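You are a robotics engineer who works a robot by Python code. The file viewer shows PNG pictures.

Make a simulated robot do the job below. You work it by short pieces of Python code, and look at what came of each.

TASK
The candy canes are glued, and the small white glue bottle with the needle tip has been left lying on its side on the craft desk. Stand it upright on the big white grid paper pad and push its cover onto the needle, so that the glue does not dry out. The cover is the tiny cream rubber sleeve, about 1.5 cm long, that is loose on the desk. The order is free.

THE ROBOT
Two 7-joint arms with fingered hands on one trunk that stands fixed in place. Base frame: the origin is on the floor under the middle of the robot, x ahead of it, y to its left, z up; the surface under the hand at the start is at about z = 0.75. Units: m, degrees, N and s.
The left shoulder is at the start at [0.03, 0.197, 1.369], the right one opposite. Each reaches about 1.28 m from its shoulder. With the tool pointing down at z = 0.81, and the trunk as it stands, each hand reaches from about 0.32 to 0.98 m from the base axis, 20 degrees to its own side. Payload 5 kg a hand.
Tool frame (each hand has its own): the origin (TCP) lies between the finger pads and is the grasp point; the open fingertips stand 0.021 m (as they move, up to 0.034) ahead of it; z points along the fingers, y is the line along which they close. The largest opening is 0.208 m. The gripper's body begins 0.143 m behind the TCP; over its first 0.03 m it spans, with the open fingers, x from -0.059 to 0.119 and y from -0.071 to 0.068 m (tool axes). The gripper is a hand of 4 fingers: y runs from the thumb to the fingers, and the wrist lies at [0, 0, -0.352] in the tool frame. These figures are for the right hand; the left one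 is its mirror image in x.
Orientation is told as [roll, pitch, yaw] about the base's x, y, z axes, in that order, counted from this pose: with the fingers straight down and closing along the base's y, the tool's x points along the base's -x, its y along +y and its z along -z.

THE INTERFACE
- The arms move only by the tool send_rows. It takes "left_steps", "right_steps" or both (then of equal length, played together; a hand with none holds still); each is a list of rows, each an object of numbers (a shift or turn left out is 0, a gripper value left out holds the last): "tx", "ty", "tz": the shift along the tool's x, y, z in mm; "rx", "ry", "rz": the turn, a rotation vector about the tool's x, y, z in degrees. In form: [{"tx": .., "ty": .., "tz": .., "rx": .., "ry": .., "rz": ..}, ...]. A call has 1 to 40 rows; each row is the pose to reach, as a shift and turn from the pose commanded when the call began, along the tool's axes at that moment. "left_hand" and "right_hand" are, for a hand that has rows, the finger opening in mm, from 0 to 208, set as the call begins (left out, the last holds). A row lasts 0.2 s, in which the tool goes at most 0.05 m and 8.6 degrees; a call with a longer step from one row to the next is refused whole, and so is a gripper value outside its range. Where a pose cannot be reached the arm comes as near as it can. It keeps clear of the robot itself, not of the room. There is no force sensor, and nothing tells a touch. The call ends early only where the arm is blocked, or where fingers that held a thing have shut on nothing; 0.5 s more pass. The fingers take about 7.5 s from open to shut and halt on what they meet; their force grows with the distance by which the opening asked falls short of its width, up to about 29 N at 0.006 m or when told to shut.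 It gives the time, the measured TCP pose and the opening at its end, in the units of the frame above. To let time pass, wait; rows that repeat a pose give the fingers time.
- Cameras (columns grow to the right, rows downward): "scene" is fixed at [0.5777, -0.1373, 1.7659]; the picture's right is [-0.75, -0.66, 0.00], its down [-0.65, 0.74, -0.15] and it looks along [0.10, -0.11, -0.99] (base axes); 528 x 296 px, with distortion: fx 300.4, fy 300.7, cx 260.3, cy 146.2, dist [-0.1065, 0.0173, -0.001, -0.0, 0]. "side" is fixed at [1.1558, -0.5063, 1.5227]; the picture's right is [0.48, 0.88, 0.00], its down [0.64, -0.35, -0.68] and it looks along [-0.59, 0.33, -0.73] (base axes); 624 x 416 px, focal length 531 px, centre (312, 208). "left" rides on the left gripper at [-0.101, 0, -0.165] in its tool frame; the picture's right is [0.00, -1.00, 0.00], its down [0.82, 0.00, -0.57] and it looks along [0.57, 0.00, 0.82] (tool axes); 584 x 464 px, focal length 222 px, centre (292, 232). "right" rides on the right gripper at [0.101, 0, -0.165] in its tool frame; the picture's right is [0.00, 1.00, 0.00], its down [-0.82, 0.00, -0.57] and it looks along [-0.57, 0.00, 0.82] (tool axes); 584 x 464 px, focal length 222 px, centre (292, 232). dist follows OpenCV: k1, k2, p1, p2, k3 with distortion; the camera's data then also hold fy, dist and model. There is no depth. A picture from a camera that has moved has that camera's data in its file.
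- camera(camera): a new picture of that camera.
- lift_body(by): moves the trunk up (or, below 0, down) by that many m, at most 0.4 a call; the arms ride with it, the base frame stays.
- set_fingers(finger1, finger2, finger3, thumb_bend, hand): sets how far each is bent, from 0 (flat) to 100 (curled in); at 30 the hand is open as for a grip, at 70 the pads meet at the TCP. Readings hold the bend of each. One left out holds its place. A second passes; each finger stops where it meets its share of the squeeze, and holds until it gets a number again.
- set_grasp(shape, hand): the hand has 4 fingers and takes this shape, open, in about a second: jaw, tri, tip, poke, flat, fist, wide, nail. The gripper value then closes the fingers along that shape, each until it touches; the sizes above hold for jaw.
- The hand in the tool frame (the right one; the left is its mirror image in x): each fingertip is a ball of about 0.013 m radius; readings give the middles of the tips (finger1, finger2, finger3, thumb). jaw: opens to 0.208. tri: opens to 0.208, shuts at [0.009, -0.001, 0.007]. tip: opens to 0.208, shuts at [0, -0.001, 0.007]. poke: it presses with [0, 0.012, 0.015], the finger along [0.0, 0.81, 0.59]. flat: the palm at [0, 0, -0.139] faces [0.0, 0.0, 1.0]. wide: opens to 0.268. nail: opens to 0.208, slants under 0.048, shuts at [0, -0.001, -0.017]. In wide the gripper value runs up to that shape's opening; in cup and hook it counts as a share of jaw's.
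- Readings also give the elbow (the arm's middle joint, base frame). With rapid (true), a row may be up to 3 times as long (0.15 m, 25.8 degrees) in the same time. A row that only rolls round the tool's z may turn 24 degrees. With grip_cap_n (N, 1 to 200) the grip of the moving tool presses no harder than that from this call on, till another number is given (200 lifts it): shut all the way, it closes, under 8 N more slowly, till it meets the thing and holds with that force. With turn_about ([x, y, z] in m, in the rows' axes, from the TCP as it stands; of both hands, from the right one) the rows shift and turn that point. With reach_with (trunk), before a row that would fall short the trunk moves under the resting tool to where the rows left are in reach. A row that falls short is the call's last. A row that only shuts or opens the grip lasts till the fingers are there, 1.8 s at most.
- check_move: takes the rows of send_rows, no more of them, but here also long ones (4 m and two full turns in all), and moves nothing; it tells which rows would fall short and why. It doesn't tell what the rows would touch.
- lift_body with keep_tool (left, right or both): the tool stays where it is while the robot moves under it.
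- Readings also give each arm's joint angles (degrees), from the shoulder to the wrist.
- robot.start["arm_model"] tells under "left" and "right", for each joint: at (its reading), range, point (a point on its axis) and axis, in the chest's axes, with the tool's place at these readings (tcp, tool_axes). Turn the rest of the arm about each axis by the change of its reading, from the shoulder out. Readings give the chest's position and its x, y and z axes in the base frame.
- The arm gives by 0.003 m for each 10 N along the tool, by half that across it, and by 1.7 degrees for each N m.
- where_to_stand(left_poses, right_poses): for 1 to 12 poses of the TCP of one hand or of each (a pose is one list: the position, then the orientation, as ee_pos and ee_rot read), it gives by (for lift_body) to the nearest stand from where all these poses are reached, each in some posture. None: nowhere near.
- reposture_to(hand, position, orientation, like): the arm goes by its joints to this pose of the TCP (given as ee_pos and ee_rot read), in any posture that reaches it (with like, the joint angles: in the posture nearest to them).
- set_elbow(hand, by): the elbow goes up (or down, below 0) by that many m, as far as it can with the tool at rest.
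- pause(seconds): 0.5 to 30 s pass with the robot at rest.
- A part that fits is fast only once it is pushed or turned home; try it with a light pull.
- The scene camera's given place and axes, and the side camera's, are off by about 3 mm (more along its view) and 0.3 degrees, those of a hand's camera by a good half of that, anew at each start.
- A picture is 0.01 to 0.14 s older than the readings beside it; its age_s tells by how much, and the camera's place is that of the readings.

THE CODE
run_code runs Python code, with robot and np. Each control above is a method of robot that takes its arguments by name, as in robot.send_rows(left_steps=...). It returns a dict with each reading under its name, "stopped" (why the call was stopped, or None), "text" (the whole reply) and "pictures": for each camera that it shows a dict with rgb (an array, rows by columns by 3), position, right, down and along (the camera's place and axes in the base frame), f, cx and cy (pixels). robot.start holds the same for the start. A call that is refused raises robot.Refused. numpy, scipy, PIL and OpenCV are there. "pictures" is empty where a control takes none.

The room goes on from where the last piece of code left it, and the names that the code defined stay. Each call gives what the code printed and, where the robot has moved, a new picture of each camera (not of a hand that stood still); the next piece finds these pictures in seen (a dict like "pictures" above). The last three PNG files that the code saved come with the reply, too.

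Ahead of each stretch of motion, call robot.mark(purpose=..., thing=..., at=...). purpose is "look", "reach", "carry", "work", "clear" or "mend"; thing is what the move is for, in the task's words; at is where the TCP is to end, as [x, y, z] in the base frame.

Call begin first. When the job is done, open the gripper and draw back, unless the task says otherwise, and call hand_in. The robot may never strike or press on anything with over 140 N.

Request:
begin()

```text
The code runs in /workdir/runs/start0.
t: 0.0
left_ee_pos: [0.7373, 0.149, 0.9927]
left_ee_rot: [-0.1, 0.1, 0.0]
left_grip_width: 0.208
left_shape: jaw
left_bend: [30.0, 30.0, 30.0, 30.0]
left_fingertips: [[-0.0366, 0.1166, 0.0077], [-0.0007, 0.1169, 0.0083], [0.0372, 0.1177, 0.0083], [0.0002, -0.1205, 0.0064]]
left_joint angles: [-12.6, 50.0, -14.0, 91.7, -14.2, 41.0, 104.2]
left_elbow: [0.4164, 0.2214, 1.6535]
right_ee_pos: [0.7086, -0.5712, 1.0012]
right_ee_rot: [0.0, 0.1, -0.1]
right_grip_width: 0.2082
right_shape: jaw
right_bend: [30.0, 30.0, 30.0, 30.0]
right_fingertips: [[0.0366, 0.1157, 0.0094], [0.0007, 0.1161, 0.0085], [-0.0378, 0.1159, 0.0093], [-0.0002, -0.1189, 0.0068]]
right_joint angles: [26.8, 43.8, -1.5, 78.1, -21.7, 50.4, -105.0]
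right_elbow: [0.353, -0.4588, 1.609]
trunk travel left (down, up): [-0.222, 0.268]
chest position: [0.0078, -0.0014, 1.3667]
chest axes: [[1.0, -0.0002, -0.0046], [0.0002, 1.0, 0.0014], [0.0046, -0.0014, 1.0]]
at 0 s; pictures: scene, right, left, side
```

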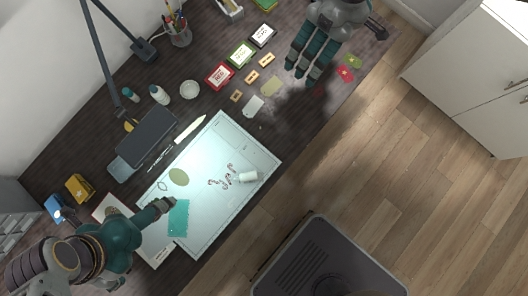

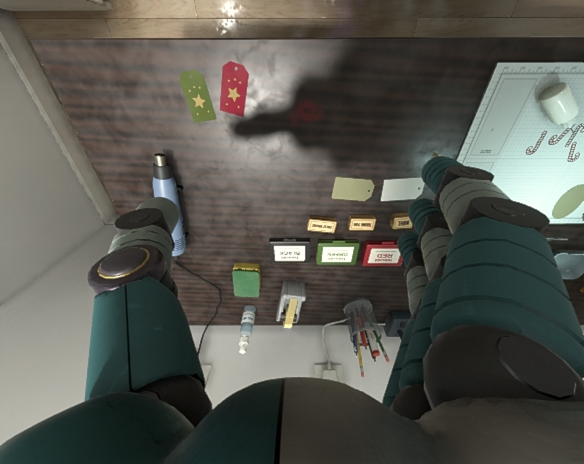

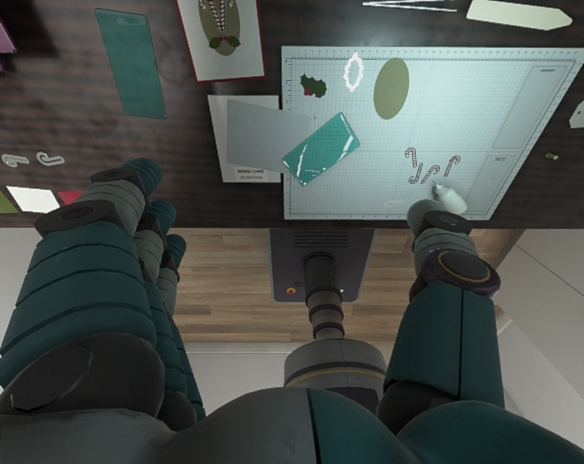

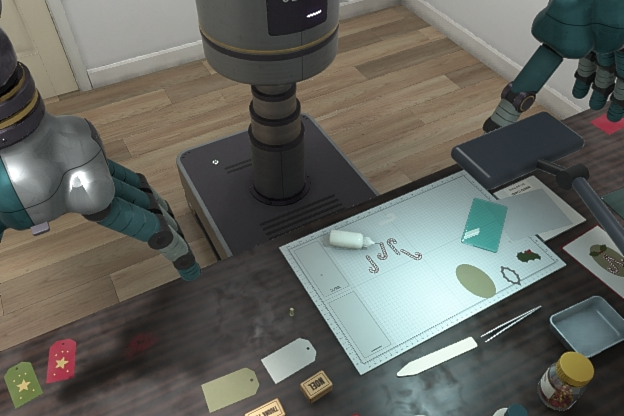

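```python
from PIL import Image
import cv2, json
S=robot.start
print(S.keys())
print(S['arm_model'])
P=S['pictures']
for k,v in P.items():
    print(k,{a:b for a,b in v.items() if a!='rgb'})
def crop(p,u,v,r,name,sc=None,interp=Image.BICUBIC):
    im=Image.fromarray(p['rgb']).crop((u-r,v-r,u+r,v+r))
    sc=sc or int(800/(2*r))
    im=im.resize((2*r*sc,2*r*sc),interp); im.save(name); return im
crop(P['side'],330,270,60,'a.png')
crop(P['scene'],250,155,45,'b.png')
crop(P['left'],490,180,90,'c.png')
```

```text
dict_keys(['stopped', 'text', 't', 'left_ee_pos', 'left_ee_rot', 'left_grip_width', 'left_shape', 'left_bend', 'left_fingertips', 'left_joint angles', 'left_elbow', 'right_ee_pos', 'right_ee_rot', 'right_grip_width', 'right_shape', 'right_bend', 'right_fingertips', 'right_joint angles', 'right_elbow', 'trunk travel left (down, up)', 'chest position', 'chest axes', 'pictures', 'arm_model'])
{'left': {'at': [-12.6, 50.03, -14.04, 91.65, -14.22, 41.04, 104.23], 'range': [[-129.0, 129.0], [-84.0, 118.0], [-147.0, 147.0], [2.0, 147.0], [-164.0, 164.0], [-115.0, 115.0], [-172.0, 172.0]], 'point': [[0.0245, 0.1376, -0.1656], [0.0237, 0.1988, 0.0016], [0.1306, 0.208, 0.0969], [0.4087, 0.2226, 0.2878], [0.5325, 0.2021, 0.2097], [0.7254, 0.1531, -0.0151], [0.726, 0.153, -0.0851]], 'axis': [[-0.0043, 0.3442, 0.9389], [0.2197, 0.9163, -0.3349], [-0.7449, -0.0641, -0.6641], [0.0603, 0.9848, -0.1628], [-0.6427, 0.1631, 0.7486], [0.246, 0.9693, 0.0001], [-0.0082, 0.002, 1.0]], 'slides': [False, False, False, False, False, False, False], 'tcp': [0.7283, 0.1524, -0.3672], 'tool_axes': [[-1.0, 0.0002, -0.0082], [0.0002, 1.0, -0.002], [0.0082, -0.002, -1.0]]}, 'right': {'at': [26.83, 43.8, -1.46, 78.08, -21.74, 50.37, -105.0], 'range': [[-129.0, 129.0], [-84.0, 118.0], [-147.0, 147.0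], [2.0, 147.0], [-164.0, 164.0], [-115.0, 115.0], [-172.0, 172.0]], 'point': [[0.0245, -0.1341, -0.1652], [0.0237, -0.1949, 0.0021], [0.112, -0.2724, 0.0846], [0.3453, -0.4573, 0.2439], [0.4715, -0.5076, 0.1858], [0.6964, -0.5679, -0.0038], [0.697, -0.568, -0.0738]], 'axis': [[0.0043, 0.3416, -0.9399], [0.45, 0.8387, 0.3069], [0.615, -0.5401, 0.5745], [0.4663, 0.8366, 0.2874], [0.7491, -0.2007, -0.6313], [0.2589, 0.9659, 0.0001], [0.0082, -0.002, -1.0]], 'slides': [False, False, False, False, False, False, False], 'tcp': [0.6993, -0.5686, -0.356], 'tool_axes': [[-1.0, 0.0001, -0.0082], [0.0001, 1.0, -0.002], [0.0082, -0.002, -1.0]]}}
scene {'position': array([ 0.5777, -0.1373,  1.7659]), 'right': array([-0.7512, -0.6601,  0.    ]), 'down': array([-0.6528,  0.743 , -0.1474]), 'along': array([ 0.0973, -0.1107, -0.9891]), 'f': 300.4, 'cx': 260.3, 'cy': 146.2, 'fy': 300.7, 'dist': array([-0.1065,  0.0173, -0.001 , -0.    ,  0.    ]), 'model': 'radial', 'age_s': 0.106}
right {'position': array([ 0.6097, -0.5711,  1.1666]), 'right': array([0.0039, 1.    , 0.001 ]), 'down': array([ 0.8208, -0.0037,  0.5711]), 'along': array([ 0.5711, -0.0014, -0.8209]), 'f': 222.0, 'cx': 292.0, 'cy': 232.0, 'age_s': 0.102}
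left {'position': array([0.8381, 0.1503, 1.1584]), 'right': array([ 0.0032, -1.    , -0.0011]), 'down': array([-0.82  , -0.0033,  0.5724]), 'along': array([-0.5724, -0.001 , -0.82  ]), 'f': 222.0, 'cx': 292.0, 'cy': 232.0, 'age_s': 0.097}
side {'position': array([ 1.1558, -0.5063,  1.5227]), 'right': array([0.4811, 0.8767, 0.    ]), 'down': array([ 0.6444, -0.3536, -0.678 ]), 'along': array([-0.5944,  0.3262, -0.735 ]), 'f': 531.3, 'cx': 312.0, 'cy': 208.0, 'age_s': 0.104}
at 0 s; pictures: a.png, b.png, c.png
```

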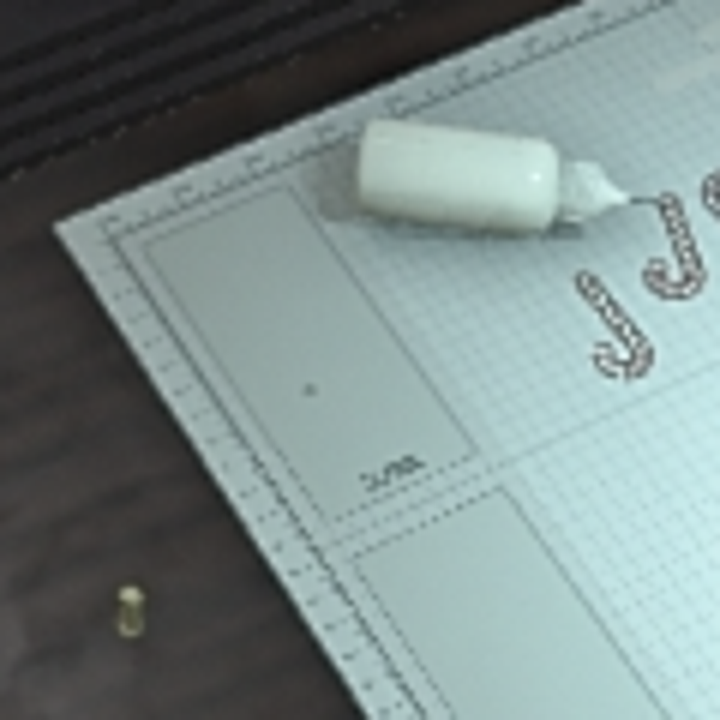

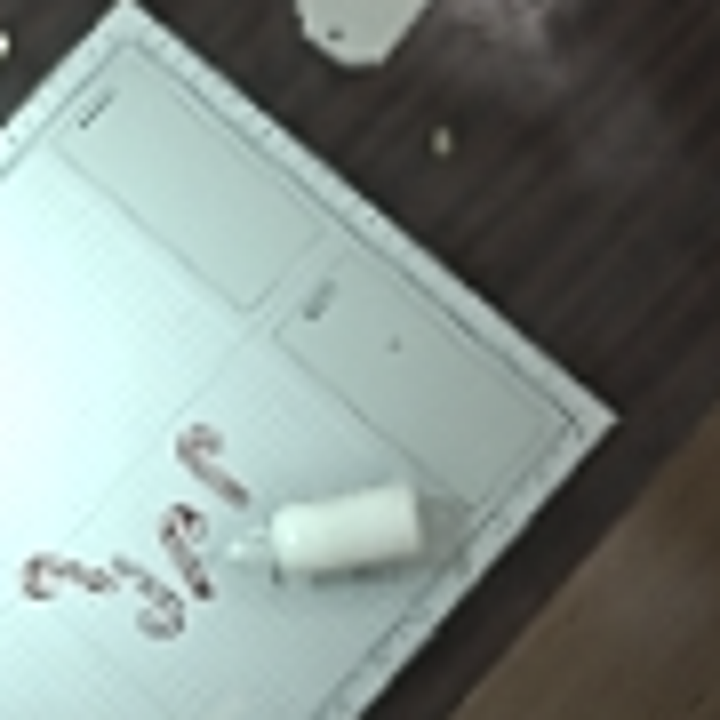

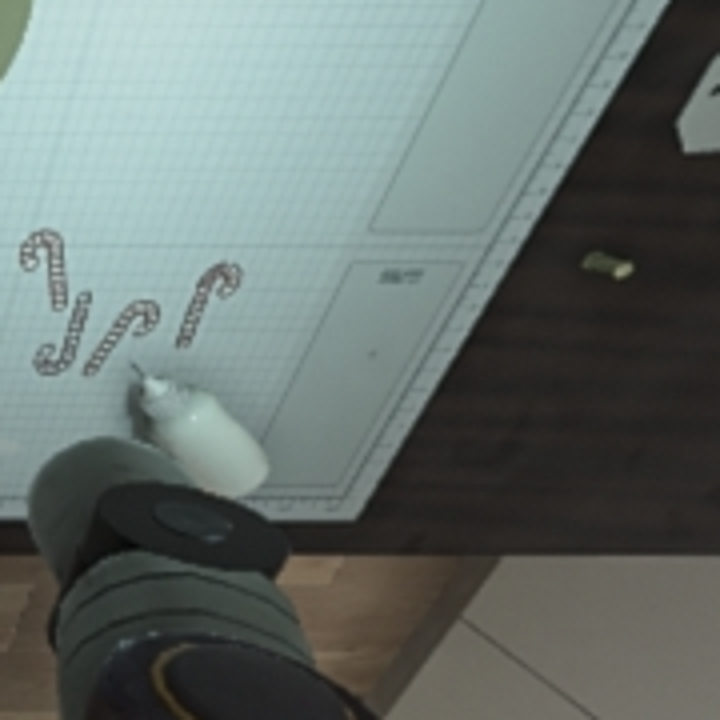

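```python
from scipy.spatial.transform import Rotation as Rot
np.set_printoptions(precision=4,suppress=True)
def ray(p,u,v):
    if 'dist' in p:
        K=np.array([[p['f'],0,p['cx']],[0,p['fy'],p['cy']],[0,0,1]])
        x,y=cv2.undistortPoints(np.array([[[u,v]]],float),K,np.array(p['dist']))[0,0]
    else: x,y=(u-p['cx'])/p['f'],(v-p['cy'])/p['f']
    d=p['right']*x+p['down']*y+p['along']
    return np.array(p['position']),d/np.linalg.norm(d)
def onz(p,u,v,z):
    o,d=ray(p,u,v); return o+d*(z-o[2])/d[2]
def proj(p,X):
    d=np.array(X)-p['position']; x,y,z=d@p['right'],d@p['down'],d@p['along']
    x=x/z;y=y/z
    if 'dist' in p:
        k1,k2,p1,p2,k3=p['dist']; r2=x*x+y*y; s=1+k1*r2+k2*r2*r2
        x,y=x*s+2*p1*x*y+p2*(r2+2*x*x), y*s+p1*(r2+2*y*y)+2*p2*x*y
    return np.array([x*p['f']+p['cx'],y*p.get('fy',p['f'])+p['cy']]).T
def tri(obs):
    A=np.zeros((3,3));b=np.zeros(3)
    for p,u,v in obs:
        o,d=ray(p,u,v);M=np.eye(3)-np.outer(d,d);A+=M;b+=M@o
    X=np.linalg.solve(A,b)
    return X,[np.round(proj(p,X)-[u,v],1) for p,u,v in obs]
from PIL import ImageDraw
def crop(p,u,v,r,name,sc=None,interp=Image.BICUBIC,gain=1,pts=None,step=5):
    u=int(round(u));v=int(round(v))
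    a=np.clip(p['rgb'].astype(float)*gain,0,255).astype(np.uint8)
    im=Image.fromarray(a).crop((u-r,v-r,u+r,v+r))
    sc=sc or int(900/(2*r))
    im=im.resize((2*r*sc,2*r*sc),interp)
    d=ImageDraw.Draw(im)
    for k in range(u-r,u+r):
        if k%step==0:
            x=(k-(u-r))*sc; d.line([x,0,x,8],fill='yellow'); d.text((x+2,8),str(k),fill='yellow')
    for k in range(v-r,v+r):
        if k%step==0:
            y=(k-(v-r))*sc; d.line([0,y,8,y],fill='yellow'); d.text((10,y-4),str(k),fill='yellow')
    if pts is not None:
        for q in pts:
            x,y=(q[0]-(u-r))*sc,(q[1]-(v-r))*sc
            d.ellipse([x-2,y-2,x+2,y+2],fill='red')
    im.save(name); print(name,'origin',u-r,v-r,'scale',sc); return im
crop(P['side'],292,312,15,'a.png',gain=1.6)
crop(P['left'],552,156,15,'b.png',gain=1.6)
crop(P['right'],433,160,25,'c.png',gain=1.6)
```

```text
a.png origin 277 297 scale 30
b.png origin 537 141 scale 30
c.png origin 408 135 scale 18
at 0 s; pictures: a.png, b.png, c.png
```

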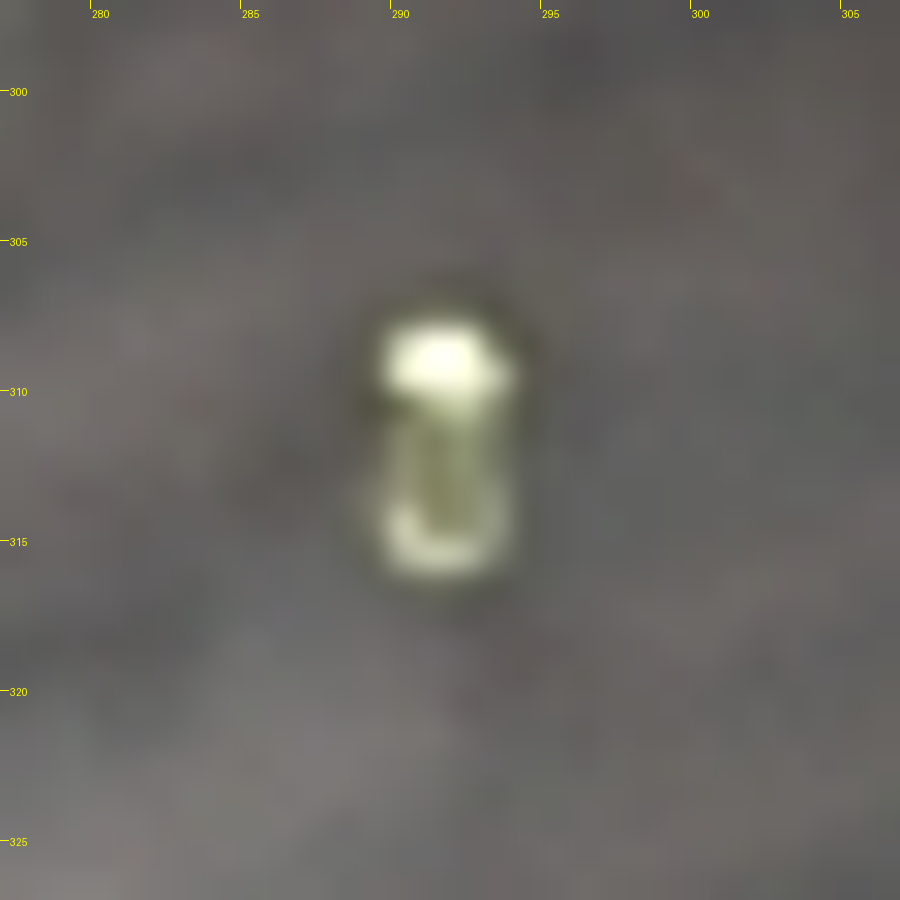

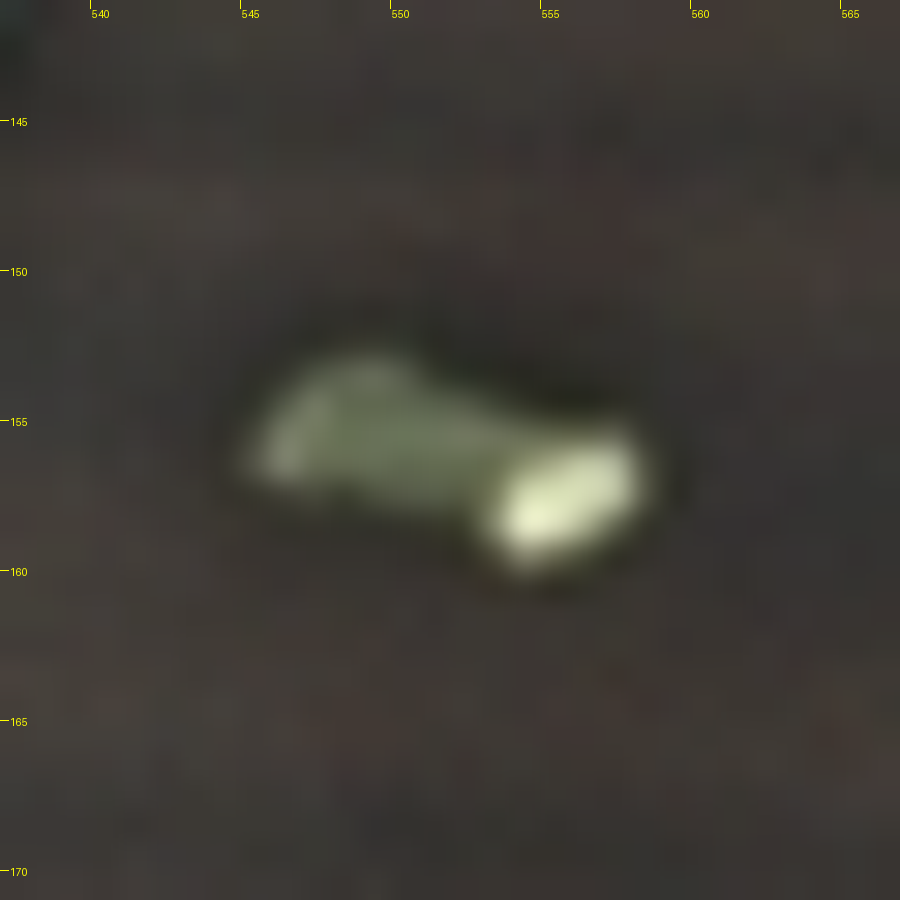

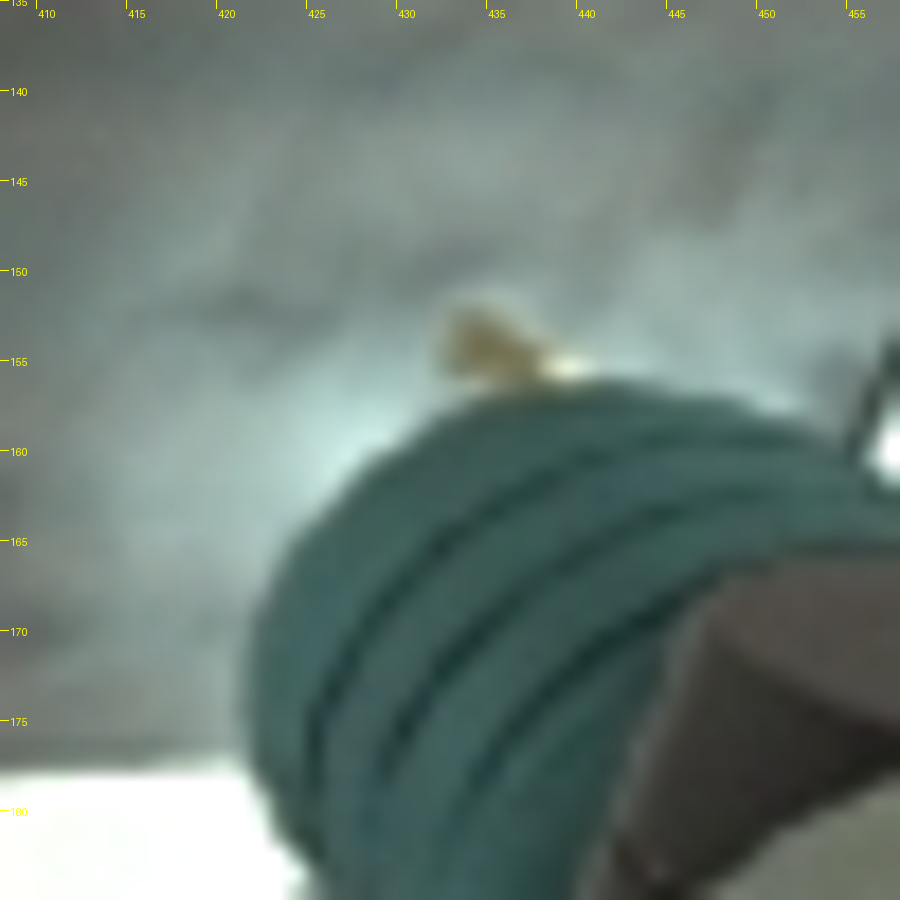

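```python
print('cover top',tri([(P['side'],291.8,309.0),(P['left'],555.9,157.5),(P['right'],439.7,155.9)]))
print('cover bot',tri([(P['side'],291.8,314.6),(P['left'],548.3,155.1),(P['right'],434.3,153.9)]))
crop(P['side'],355,242,35,'a.png')
crop(P['scene'],243,178,22,'b.png')
crop(P['right'],555,105,29,'c.png')
```

```text
cover top (array([ 0.7253, -0.3089,  0.7661]), [array([-0.4, -0.5]), array([-0.3, -0.4]), array([-0.1,  0.2])])
cover bot (array([ 0.7258, -0.31  ,  0.7509]), [array([-0.6, -0.7]), array([-0.1, -0.8]), array([0.1, 0.1])])
a.png origin 320 207 scale 12
b.png origin 221 156 scale 20
c.png origin 526 76 scale 15
at 0 s; pictures: a.png, b.png, c.png
```

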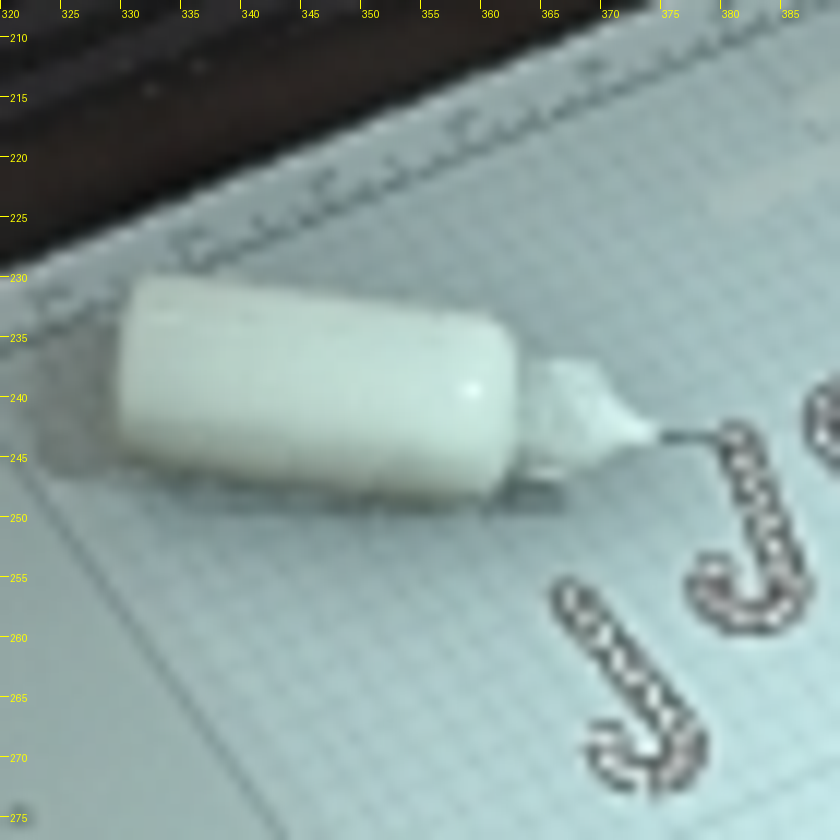

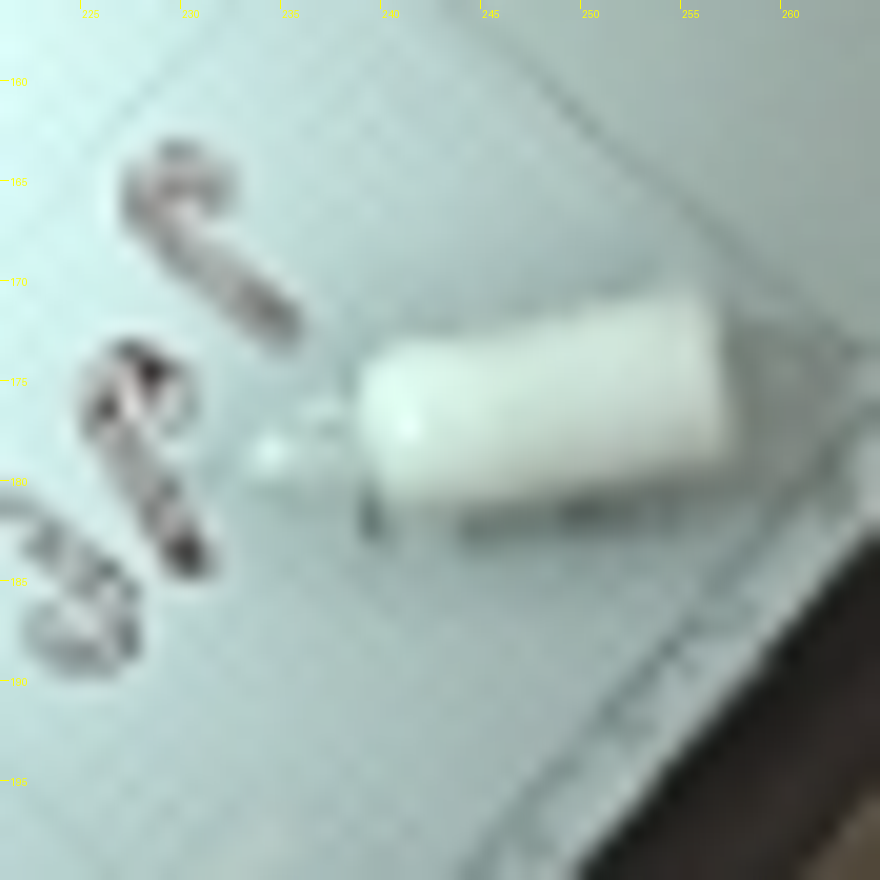

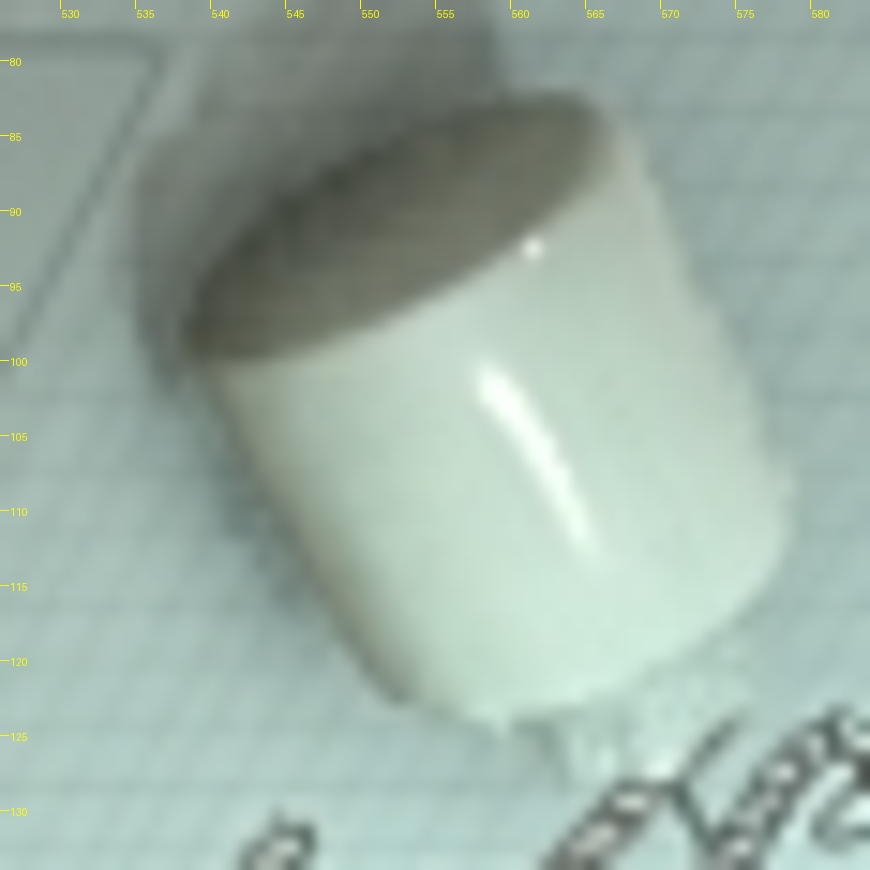

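```python
print('bottom',tri([(P['side'],330.4,237.4),(P['scene'],257.0,174.8),(P['right'],552.6,91.3)]))
print('cone tip',tri([(P['side'],374.8,243.2),(P['left'],436.0,184.2),(P['right'],571.0,128.6)]))
for n,(u,v) in dict(bot=(330.4,237.4),sh=(363,241.2),cone=(374.8,243.2),tip=(381,243.8)).items(): print(n,onz(P['side'],u,v,0.769))
for n,(u,v) in dict(bot=(257,174.8),sh=(239,177.7),cone=(233,178.7)).items(): print(n,onz(P['scene'],u,v,0.769))
print('pad nr',tri([(P['side'],278.8,247.7),(P['scene'],282.3,162.3),(P['left'],488.7,219.8),(P['right'],497,62.5)]))
print('pad fr',tri([(P['side'],360.5,373),(P['scene'],221,109.7)]))
print('pad fl',tri([(P['side'],566.5,265),(P['scene'],136,203),(P['left'],282,46)]))
print('pad nl',tri([(P['scene'],196,262),(P['left'],284.5,219.5)]))
def big(p,name,s=2):
    im=Image.fromarray(p['rgb']); im.resize((im.width*s,im.height*s),Image.BICUBIC).save(name)
big(P['scene'],'a.png',3);big(P['side'],'b.png',2)
crop(P['left'],445,190,25,'c.png')
```

```text
bottom (array([ 0.6243, -0.1723,  0.7642]), [array([ 1.7, -0.4]), array([-0.3, -1.2]), array([ 1. , -3.3])])
cone tip (array([ 0.679 , -0.1149,  0.7726]), [array([-0. , -0.5]), array([ 0.4, -0.9]), array([ 0.4, -0.6])])
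bot [ 0.6269 -0.1775  0.769 ]
sh [ 0.6633 -0.1299  0.769 ]
cone [ 0.6776 -0.1136  0.769 ]
tip [ 0.6842 -0.1045  0.769 ]
bot [ 0.6208 -0.1698  0.769 ]
sh [ 0.6592 -0.1232  0.769 ]
cone [ 0.6719 -0.1076  0.769 ]
pad nr (array([ 0.5897, -0.2646,  0.7533]), [array([ 0.4, -1. ]), array([ 0.1, -2.3]), array([-2.8, -0.3]), array([ 2.4, -2.4])])
pad fr (array([ 0.8672, -0.2597,  0.7411]), [array([1.2, 0. ]), array([ 0.5, -0.1])])
pad fl (array([0.8714, 0.1704, 0.7497]), [array([-1.3, -0.7]), array([-0.2, -2. ]), array([-3.7,  2.5])])
pad nl (array([0.5846, 0.1718, 0.7539]), [array([ 0.7, -2. ]), array([-2.7,  1.4])])
c.png origin 420 165 scale 18
at 0 s; pictures: a.png, b.png, c.png
```

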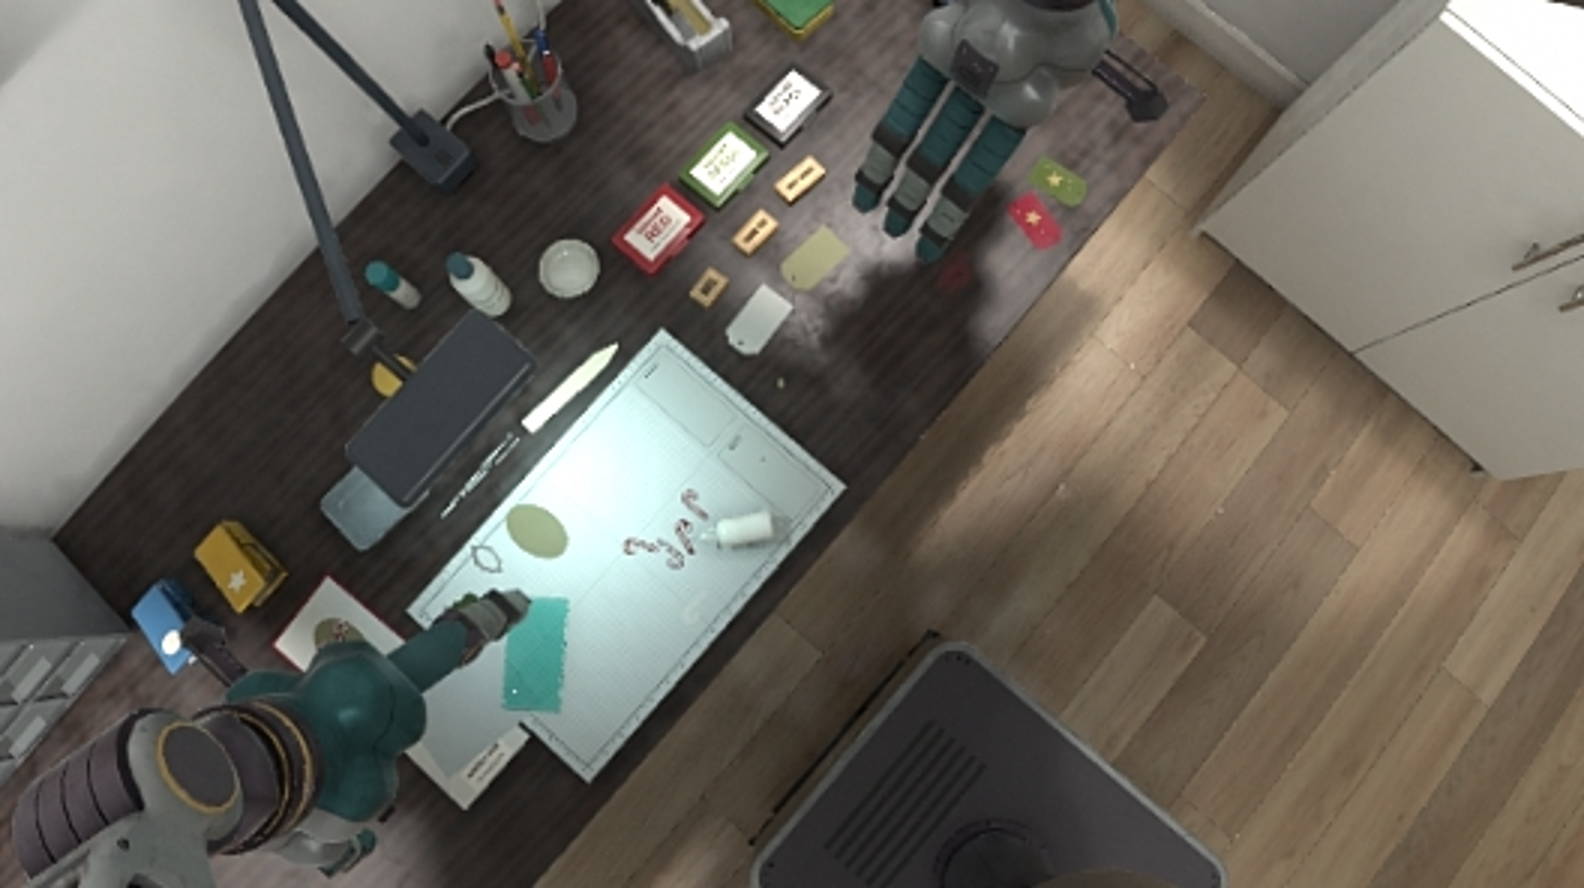

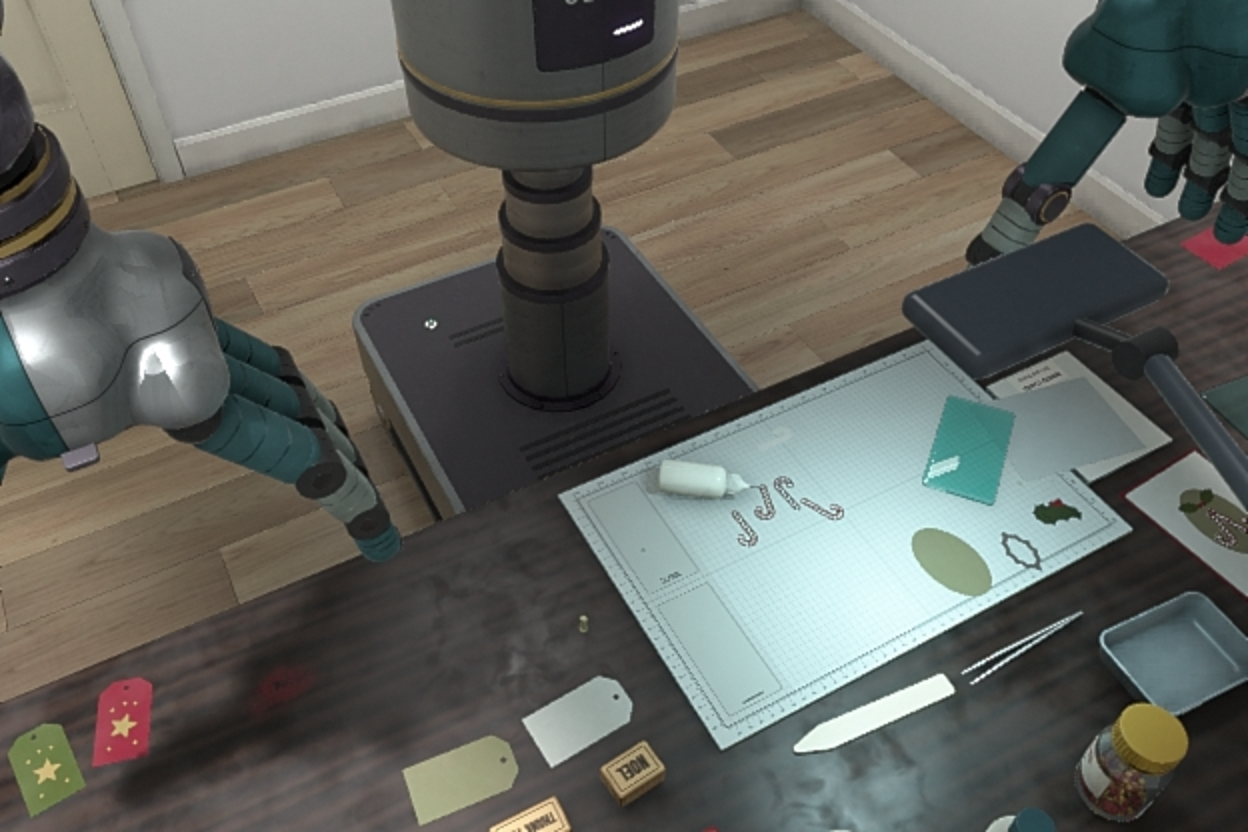

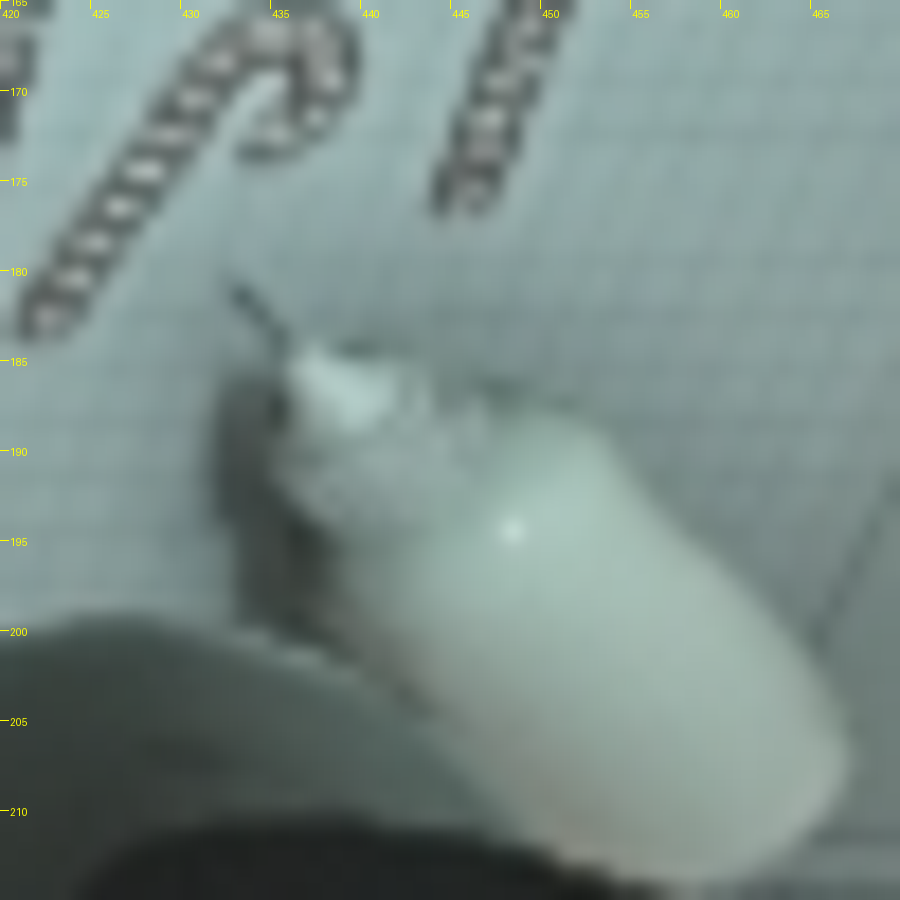

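```python
for a,b in [((905,300),(536,365)),((980,365),(478,312)),((1088,225),(405,503)),((1168,283),(347,452))]:
    print('lamp',tri([(P['side'],a[0]/2,a[1]/2),(P['scene'],b[0]/3,b[1]/3)]))
crop(P['side'],170,245,45,'a.png',gain=1.6,step=10)
crop(P['side'],552,80,72,'b.png',gain=1.8,step=10)
crop(P['left'],130,215,75,'c.png',gain=2.5,step=10)
```

```text
lamp (array([ 0.8181, -0.1313,  1.1074]), [array([ 0.2, -0. ]), array([0.1, 0. ])])
lamp (array([ 0.8814, -0.1309,  1.1079]), [array([-0.6,  0. ]), array([-0.3,  0. ])])
lamp (array([0.8201, 0.0104, 1.1116]), [array([-0.9,  0.1]), array([-0.5,  0.1])])
lamp (array([0.8824, 0.0139, 1.1087]), [array([-1.1,  0.2]), array([-0.6,  0. ])])
a.png origin 125 200 scale 10
b.png origin 480 8 scale 6
c.png origin 55 140 scale 6
at 0 s; pictures: a.png, b.png, c.png
```

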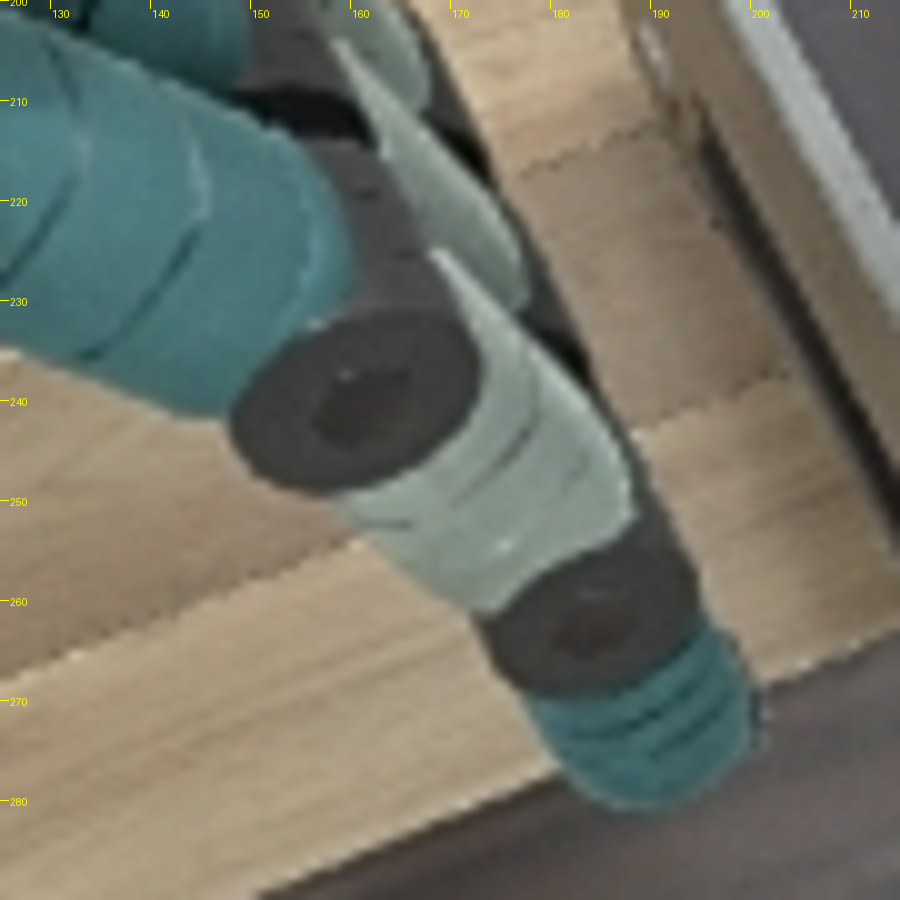

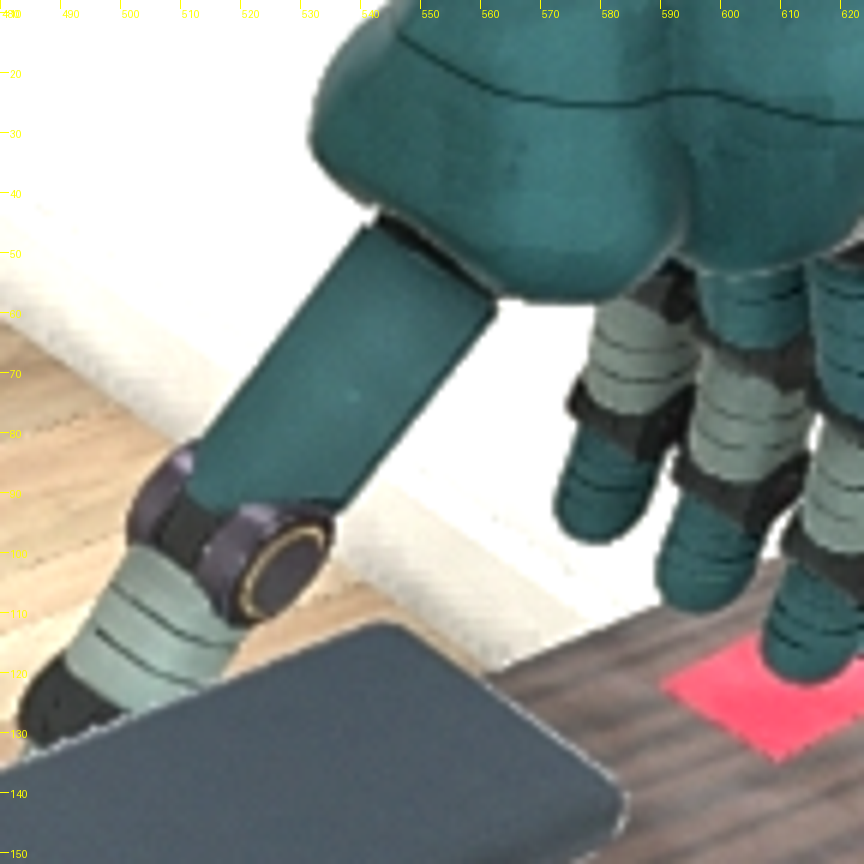

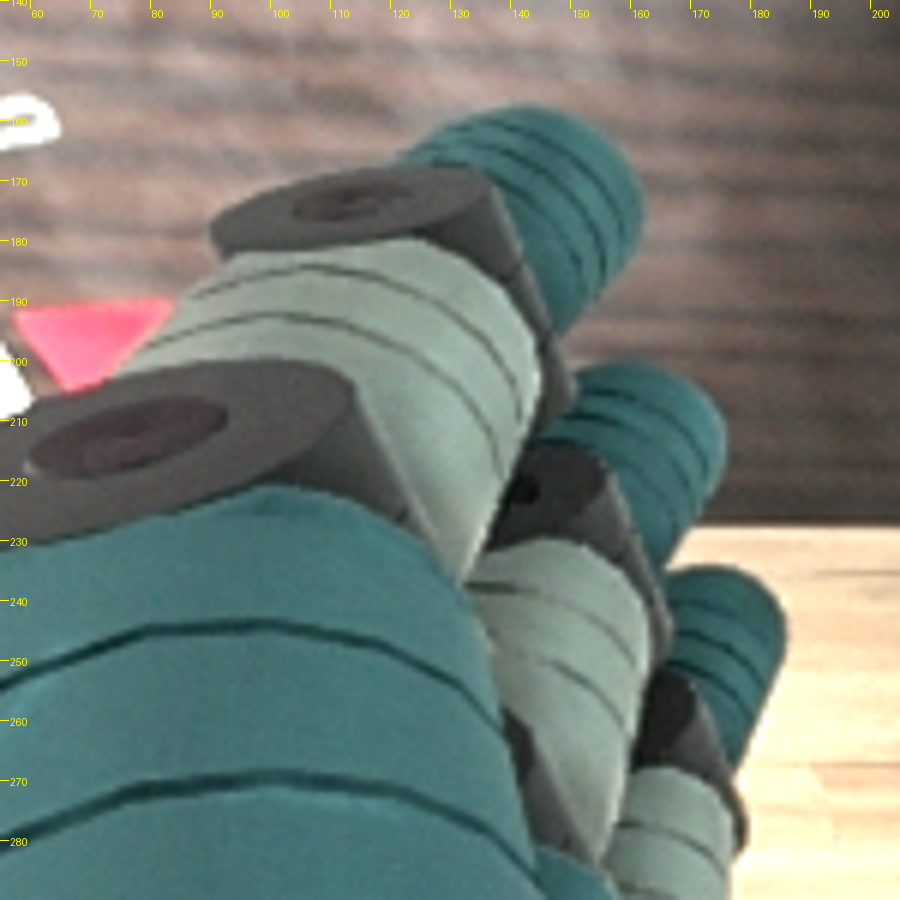

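```python
R0=np.diag([-1.,1,-1])
Z=np.array([0,0,1.])
def rpy2R(r): return Rot.from_euler('xyz',r,degrees=True).as_matrix()@R0
def R2rpy(R): return Rot.from_matrix(R@R0.T).as_euler('xyz',degrees=True)
def hd(h): return np.array([np.cos(np.radians(h)),np.sin(np.radians(h)),0])
def meas(r,h): return np.array(r[h+'_ee_pos']),rpy2R(r[h+'_ee_rot'])
cmd={'left':(np.array(S['left_ee_pos']),rpy2R([0,0,0])),'right':(np.array(S['right_ee_pos']),rpy2R([0,0,0]))}
def torows(poses,base):
    p0,Rb=base; out=[]
    for p,R in poses:
        t=Rb.T@(p-p0)*1000; r=Rot.from_matrix(Rb.T@R).as_rotvec(degrees=True)
        out.append(dict(tx=float(t[0]),ty=float(t[1]),tz=float(t[2]),rx=float(r[0]),ry=float(r[1]),rz=float(r[2])))
    return out
def slerp(Ra,Rb,s): return Ra@Rot.from_rotvec(Rot.from_matrix(Ra.T@Rb).as_rotvec()*s).as_matrix()
def ease(t,a=0.25):
    v=1/(1-a)
    return v*t*t/(2*a) if t<a else (1-v*(1-t)**2/(2*a) if t>1-a else v*(t-a/2))
def bez(pts,s):
    pts=[np.array(p,float) for p in pts]
    while len(pts)>1: pts=[a*(1-s)+b*s for a,b in zip(pts[:-1],pts[1:])]
    return pts[0]
def path(A,B,n,ctrl=()):
    return [(bez([A[0],*ctrl,B[0]],ease(i/n)),slerp(A[1],B[1],ease(i/n))) for i in range(1,n+1)]
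LOG=[]
def show(r,h):
    print(h,'t',r['t'],'stopped',r['stopped'],'pos',r[h+'_ee_pos'],'rot',r[h+'_ee_rot'],'w',r[h+'_grip_width'])
    print('  cmd',cmd[h][0],R2rpy(cmd[h][1]),'\n  tips',r[h+'_fingertips'],'bend',r[h+'_bend'],'\n  q',r[h+'_joint angles'],'elbow',r[h+'_elbow'],'chest',r['chest position'])
def go(h,poses,opening=None,**kw):
    a={h+'_steps':torows(poses,cmd[h])}
    if opening is not None: a[h+'_hand']=opening
    r=robot.send_rows(**a,**kw); cmd[h]=poses[-1]; LOG.append(r); show(r,h); return r
def Rpick(ah,th):
    a=hd(ah); t=np.radians(th); z=-Z*np.cos(t)-a*np.sin(t); x=a*np.cos(t)-Z*np.sin(t)
    return np.column_stack([x,np.cross(z,x),z])
def Rplace(h,th):
    a=hd(h); t=np.radians(th); z=a*np.cos(t)-Z*np.sin(t); x=Z*np.cos(t)+a*np.sin(t)
    return np.column_stack([x,np.cross(z,x),z])
TH=25
AH=51
gp=np.array([0.625,-0.174,0.769])+hd(AH)*0.043
Rp=Rpick(AH,TH); print(gp,R2rpy(Rp),'wrist',gp-0.352*Rp[:,2])
pre=(gp+np.array([-0.005,0,0.075]),Rp)
lamp_lo=np.array([0.815,-0.137,1.085]);lamp_hi=np.array([0.888,0.018,1.115])
def spheres(p,R,h):
    s=-1 if h=='left' else 1
    L=[([0,0,-0.352],0.05),([0,0,-0.29],0.045),([0,0,-0.24],0.055),([0,0,-0.185],0.08),([s*0.101,0,-0.165],0.03),([s*0.08,0,-0.21],0.03),([0.037,0.164,-0.05],0.016),([-0.037,0.164,-0.05],0.016),([0,-0.119,0.006],0.016),([0,0.117,0.008],0.014)]
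    return [(p+R@np.array(c),r) for c,r in L]
def lampclear(poses,h):
    return np.array([min(np.linalg.norm(c-np.clip(c,lamp_lo,lamp_hi))-r for c,r in spheres(p,R,h)) for p,R in poses])
pa=path(cmd['left'],pre,26,ctrl=[[0.64,0.10,0.97]])
print(lampclear(pa,'left'),lampclear([(gp,Rp)],'left'))
for h in (0,-20,-35):
    pl=(np.array([0.645,-0.18,0.797]),Rplace(h,TH))
    seq=[pa[12],pre,(gp,Rp),(gp+[0,0,0.05],Rp),((gp+pl[0])/2+[0,0,0.07],slerp(Rp,pl[1],.5)),(pl[0]+[0,0,0.04],pl[1]),pl]
    print(h,robot.check_move(left_steps=torows(seq,cmd['left']))['text'])
Rr=rpy2R([0,0,-105])
print(robot.check_move(right_steps=torows([(np.array([0.7255,-0.3095,0.85]),Rr),(np.array([0.7255,-0.3095,0.772]),Rr),(np.array([0.645,-0.18,0.88]),Rr)],cmd['right']))['text'])
```

```text
[ 0.6521 -0.1406  0.769 ] [   0.  -25. -129.] wrist [ 0.7457 -0.025   1.088 ]
[0.0851 0.0861 0.0877 0.0898 0.0833 0.0723 0.0609 0.0517 0.0463 0.0455
 0.0498 0.0585 0.0697 0.0804 0.0752 0.0697 0.0644 0.0603 0.0585 0.0574
 0.0572 0.0562 0.0498 0.0435 0.0397 0.0385] [0.0193]
0 left hand would fall short: row 6, 7 (row 6: joint 2, 5 at its end (1 is at the shoulder); short by 0.002 m and 3.0 degrees; another posture of the arm reaches the last pose; with reach_with the robot looks for a place from which the rows are in reach)
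left fingertips at the last pose, as now bent (base frame): [[0.636, -0.296, 0.761], [0.651, -0.296, 0.795], [0.667, -0.296, 0.828], [0.649, -0.059, 0.796]]
-20 every row is in reach
left fingertips at the last pose, as now bent (base frame): [[0.596, -0.286, 0.761], [0.611, -0.291, 0.795], [0.625, -0.296, 0.828], [0.69, -0.068, 0.796]]
-35 every row is in reach
left fingertips at the last pose, as now bent (base frame): [[0.57, -0.27, 0.761], [0.583, -0.279, 0.795], [0.596, -0.287, 0.828], [0.717, -0.083, 0.796]]
every row is in reach
right fingertips at the last pose, as now bent (base frame): [[0.765, -0.173, 0.874], [0.756, -0.209, 0.874], [0.746, -0.245, 0.874], [0.529, -0.148, 0.877]]
at 0 s; pictures: scene, side
```

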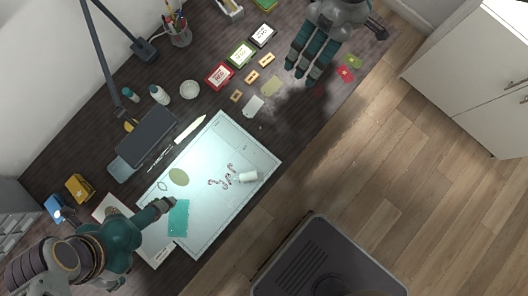

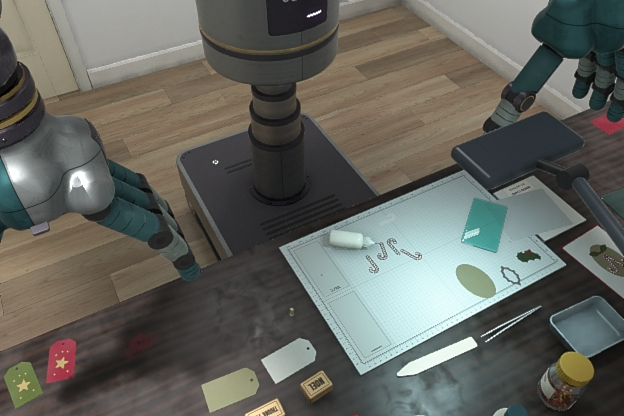

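```python
TH=20
Rp=Rpick(AH,TH)
pre=(gp+np.array([-0.003,0,0.07]),Rp)
pa=path(cmd['left'],pre,26,ctrl=[[0.63,0.11,0.97]])
print(lampclear(pa,'left').min())
robot.mark(purpose='reach',thing='glue bottle',at=[float(v) for v in gp+[0.003,0.004,0.015]])
r=robot.set_grasp(shape='tip',hand='left'); show(r,'left')
r=go('left',pa,opening=52)
rL1=r
```

```text
0.04690276343215344
left t 0.9 stopped None pos [0.7376, 0.1499, 0.9922] rot [0.2, 0.1, 0.0] w 0.2081
  cmd [0.7373 0.149  0.9927] [0. 0. 0.] 
  tips [[-0.0373, 0.162, -0.0176], [-0.0007, 0.1169, 0.0083], [0.037, 0.1616, -0.0164], [0.0002, -0.1205, 0.0064]] bend [2.0, 30.0, 2.0, 22.0] 
  q [-12.7, 50.0, -14.1, 91.6, -14.3, 41.2, 104.3] elbow [0.4164, 0.2214, 1.6535] chest [0.0078, -0.0014, 1.3667]
left t 7.3 stopped None pos [0.6491, -0.1403, 0.8393] rot [-0.1, -20.2, -128.8] w 0.0515
  cmd [ 0.6491 -0.1406  0.839 ] [   0.  -20. -129.] 
  tips [[-0.0371, 0.1636, -0.0202], [0.0001, 0.038, 0.0084], [0.0372, 0.1642, -0.02], [-0.0002, -0.0406, 0.0054]] bend [0.0, 60.0, 0.0, 60.0] 
  q [4.1, 75.5, 26.0, 81.1, -40.0, 46.6, 2.5] elbow [0.5, 0.2358, 1.4397] chest [0.0065, -0.0034, 1.3673]
at 7 s; pictures: scene, left, side
```

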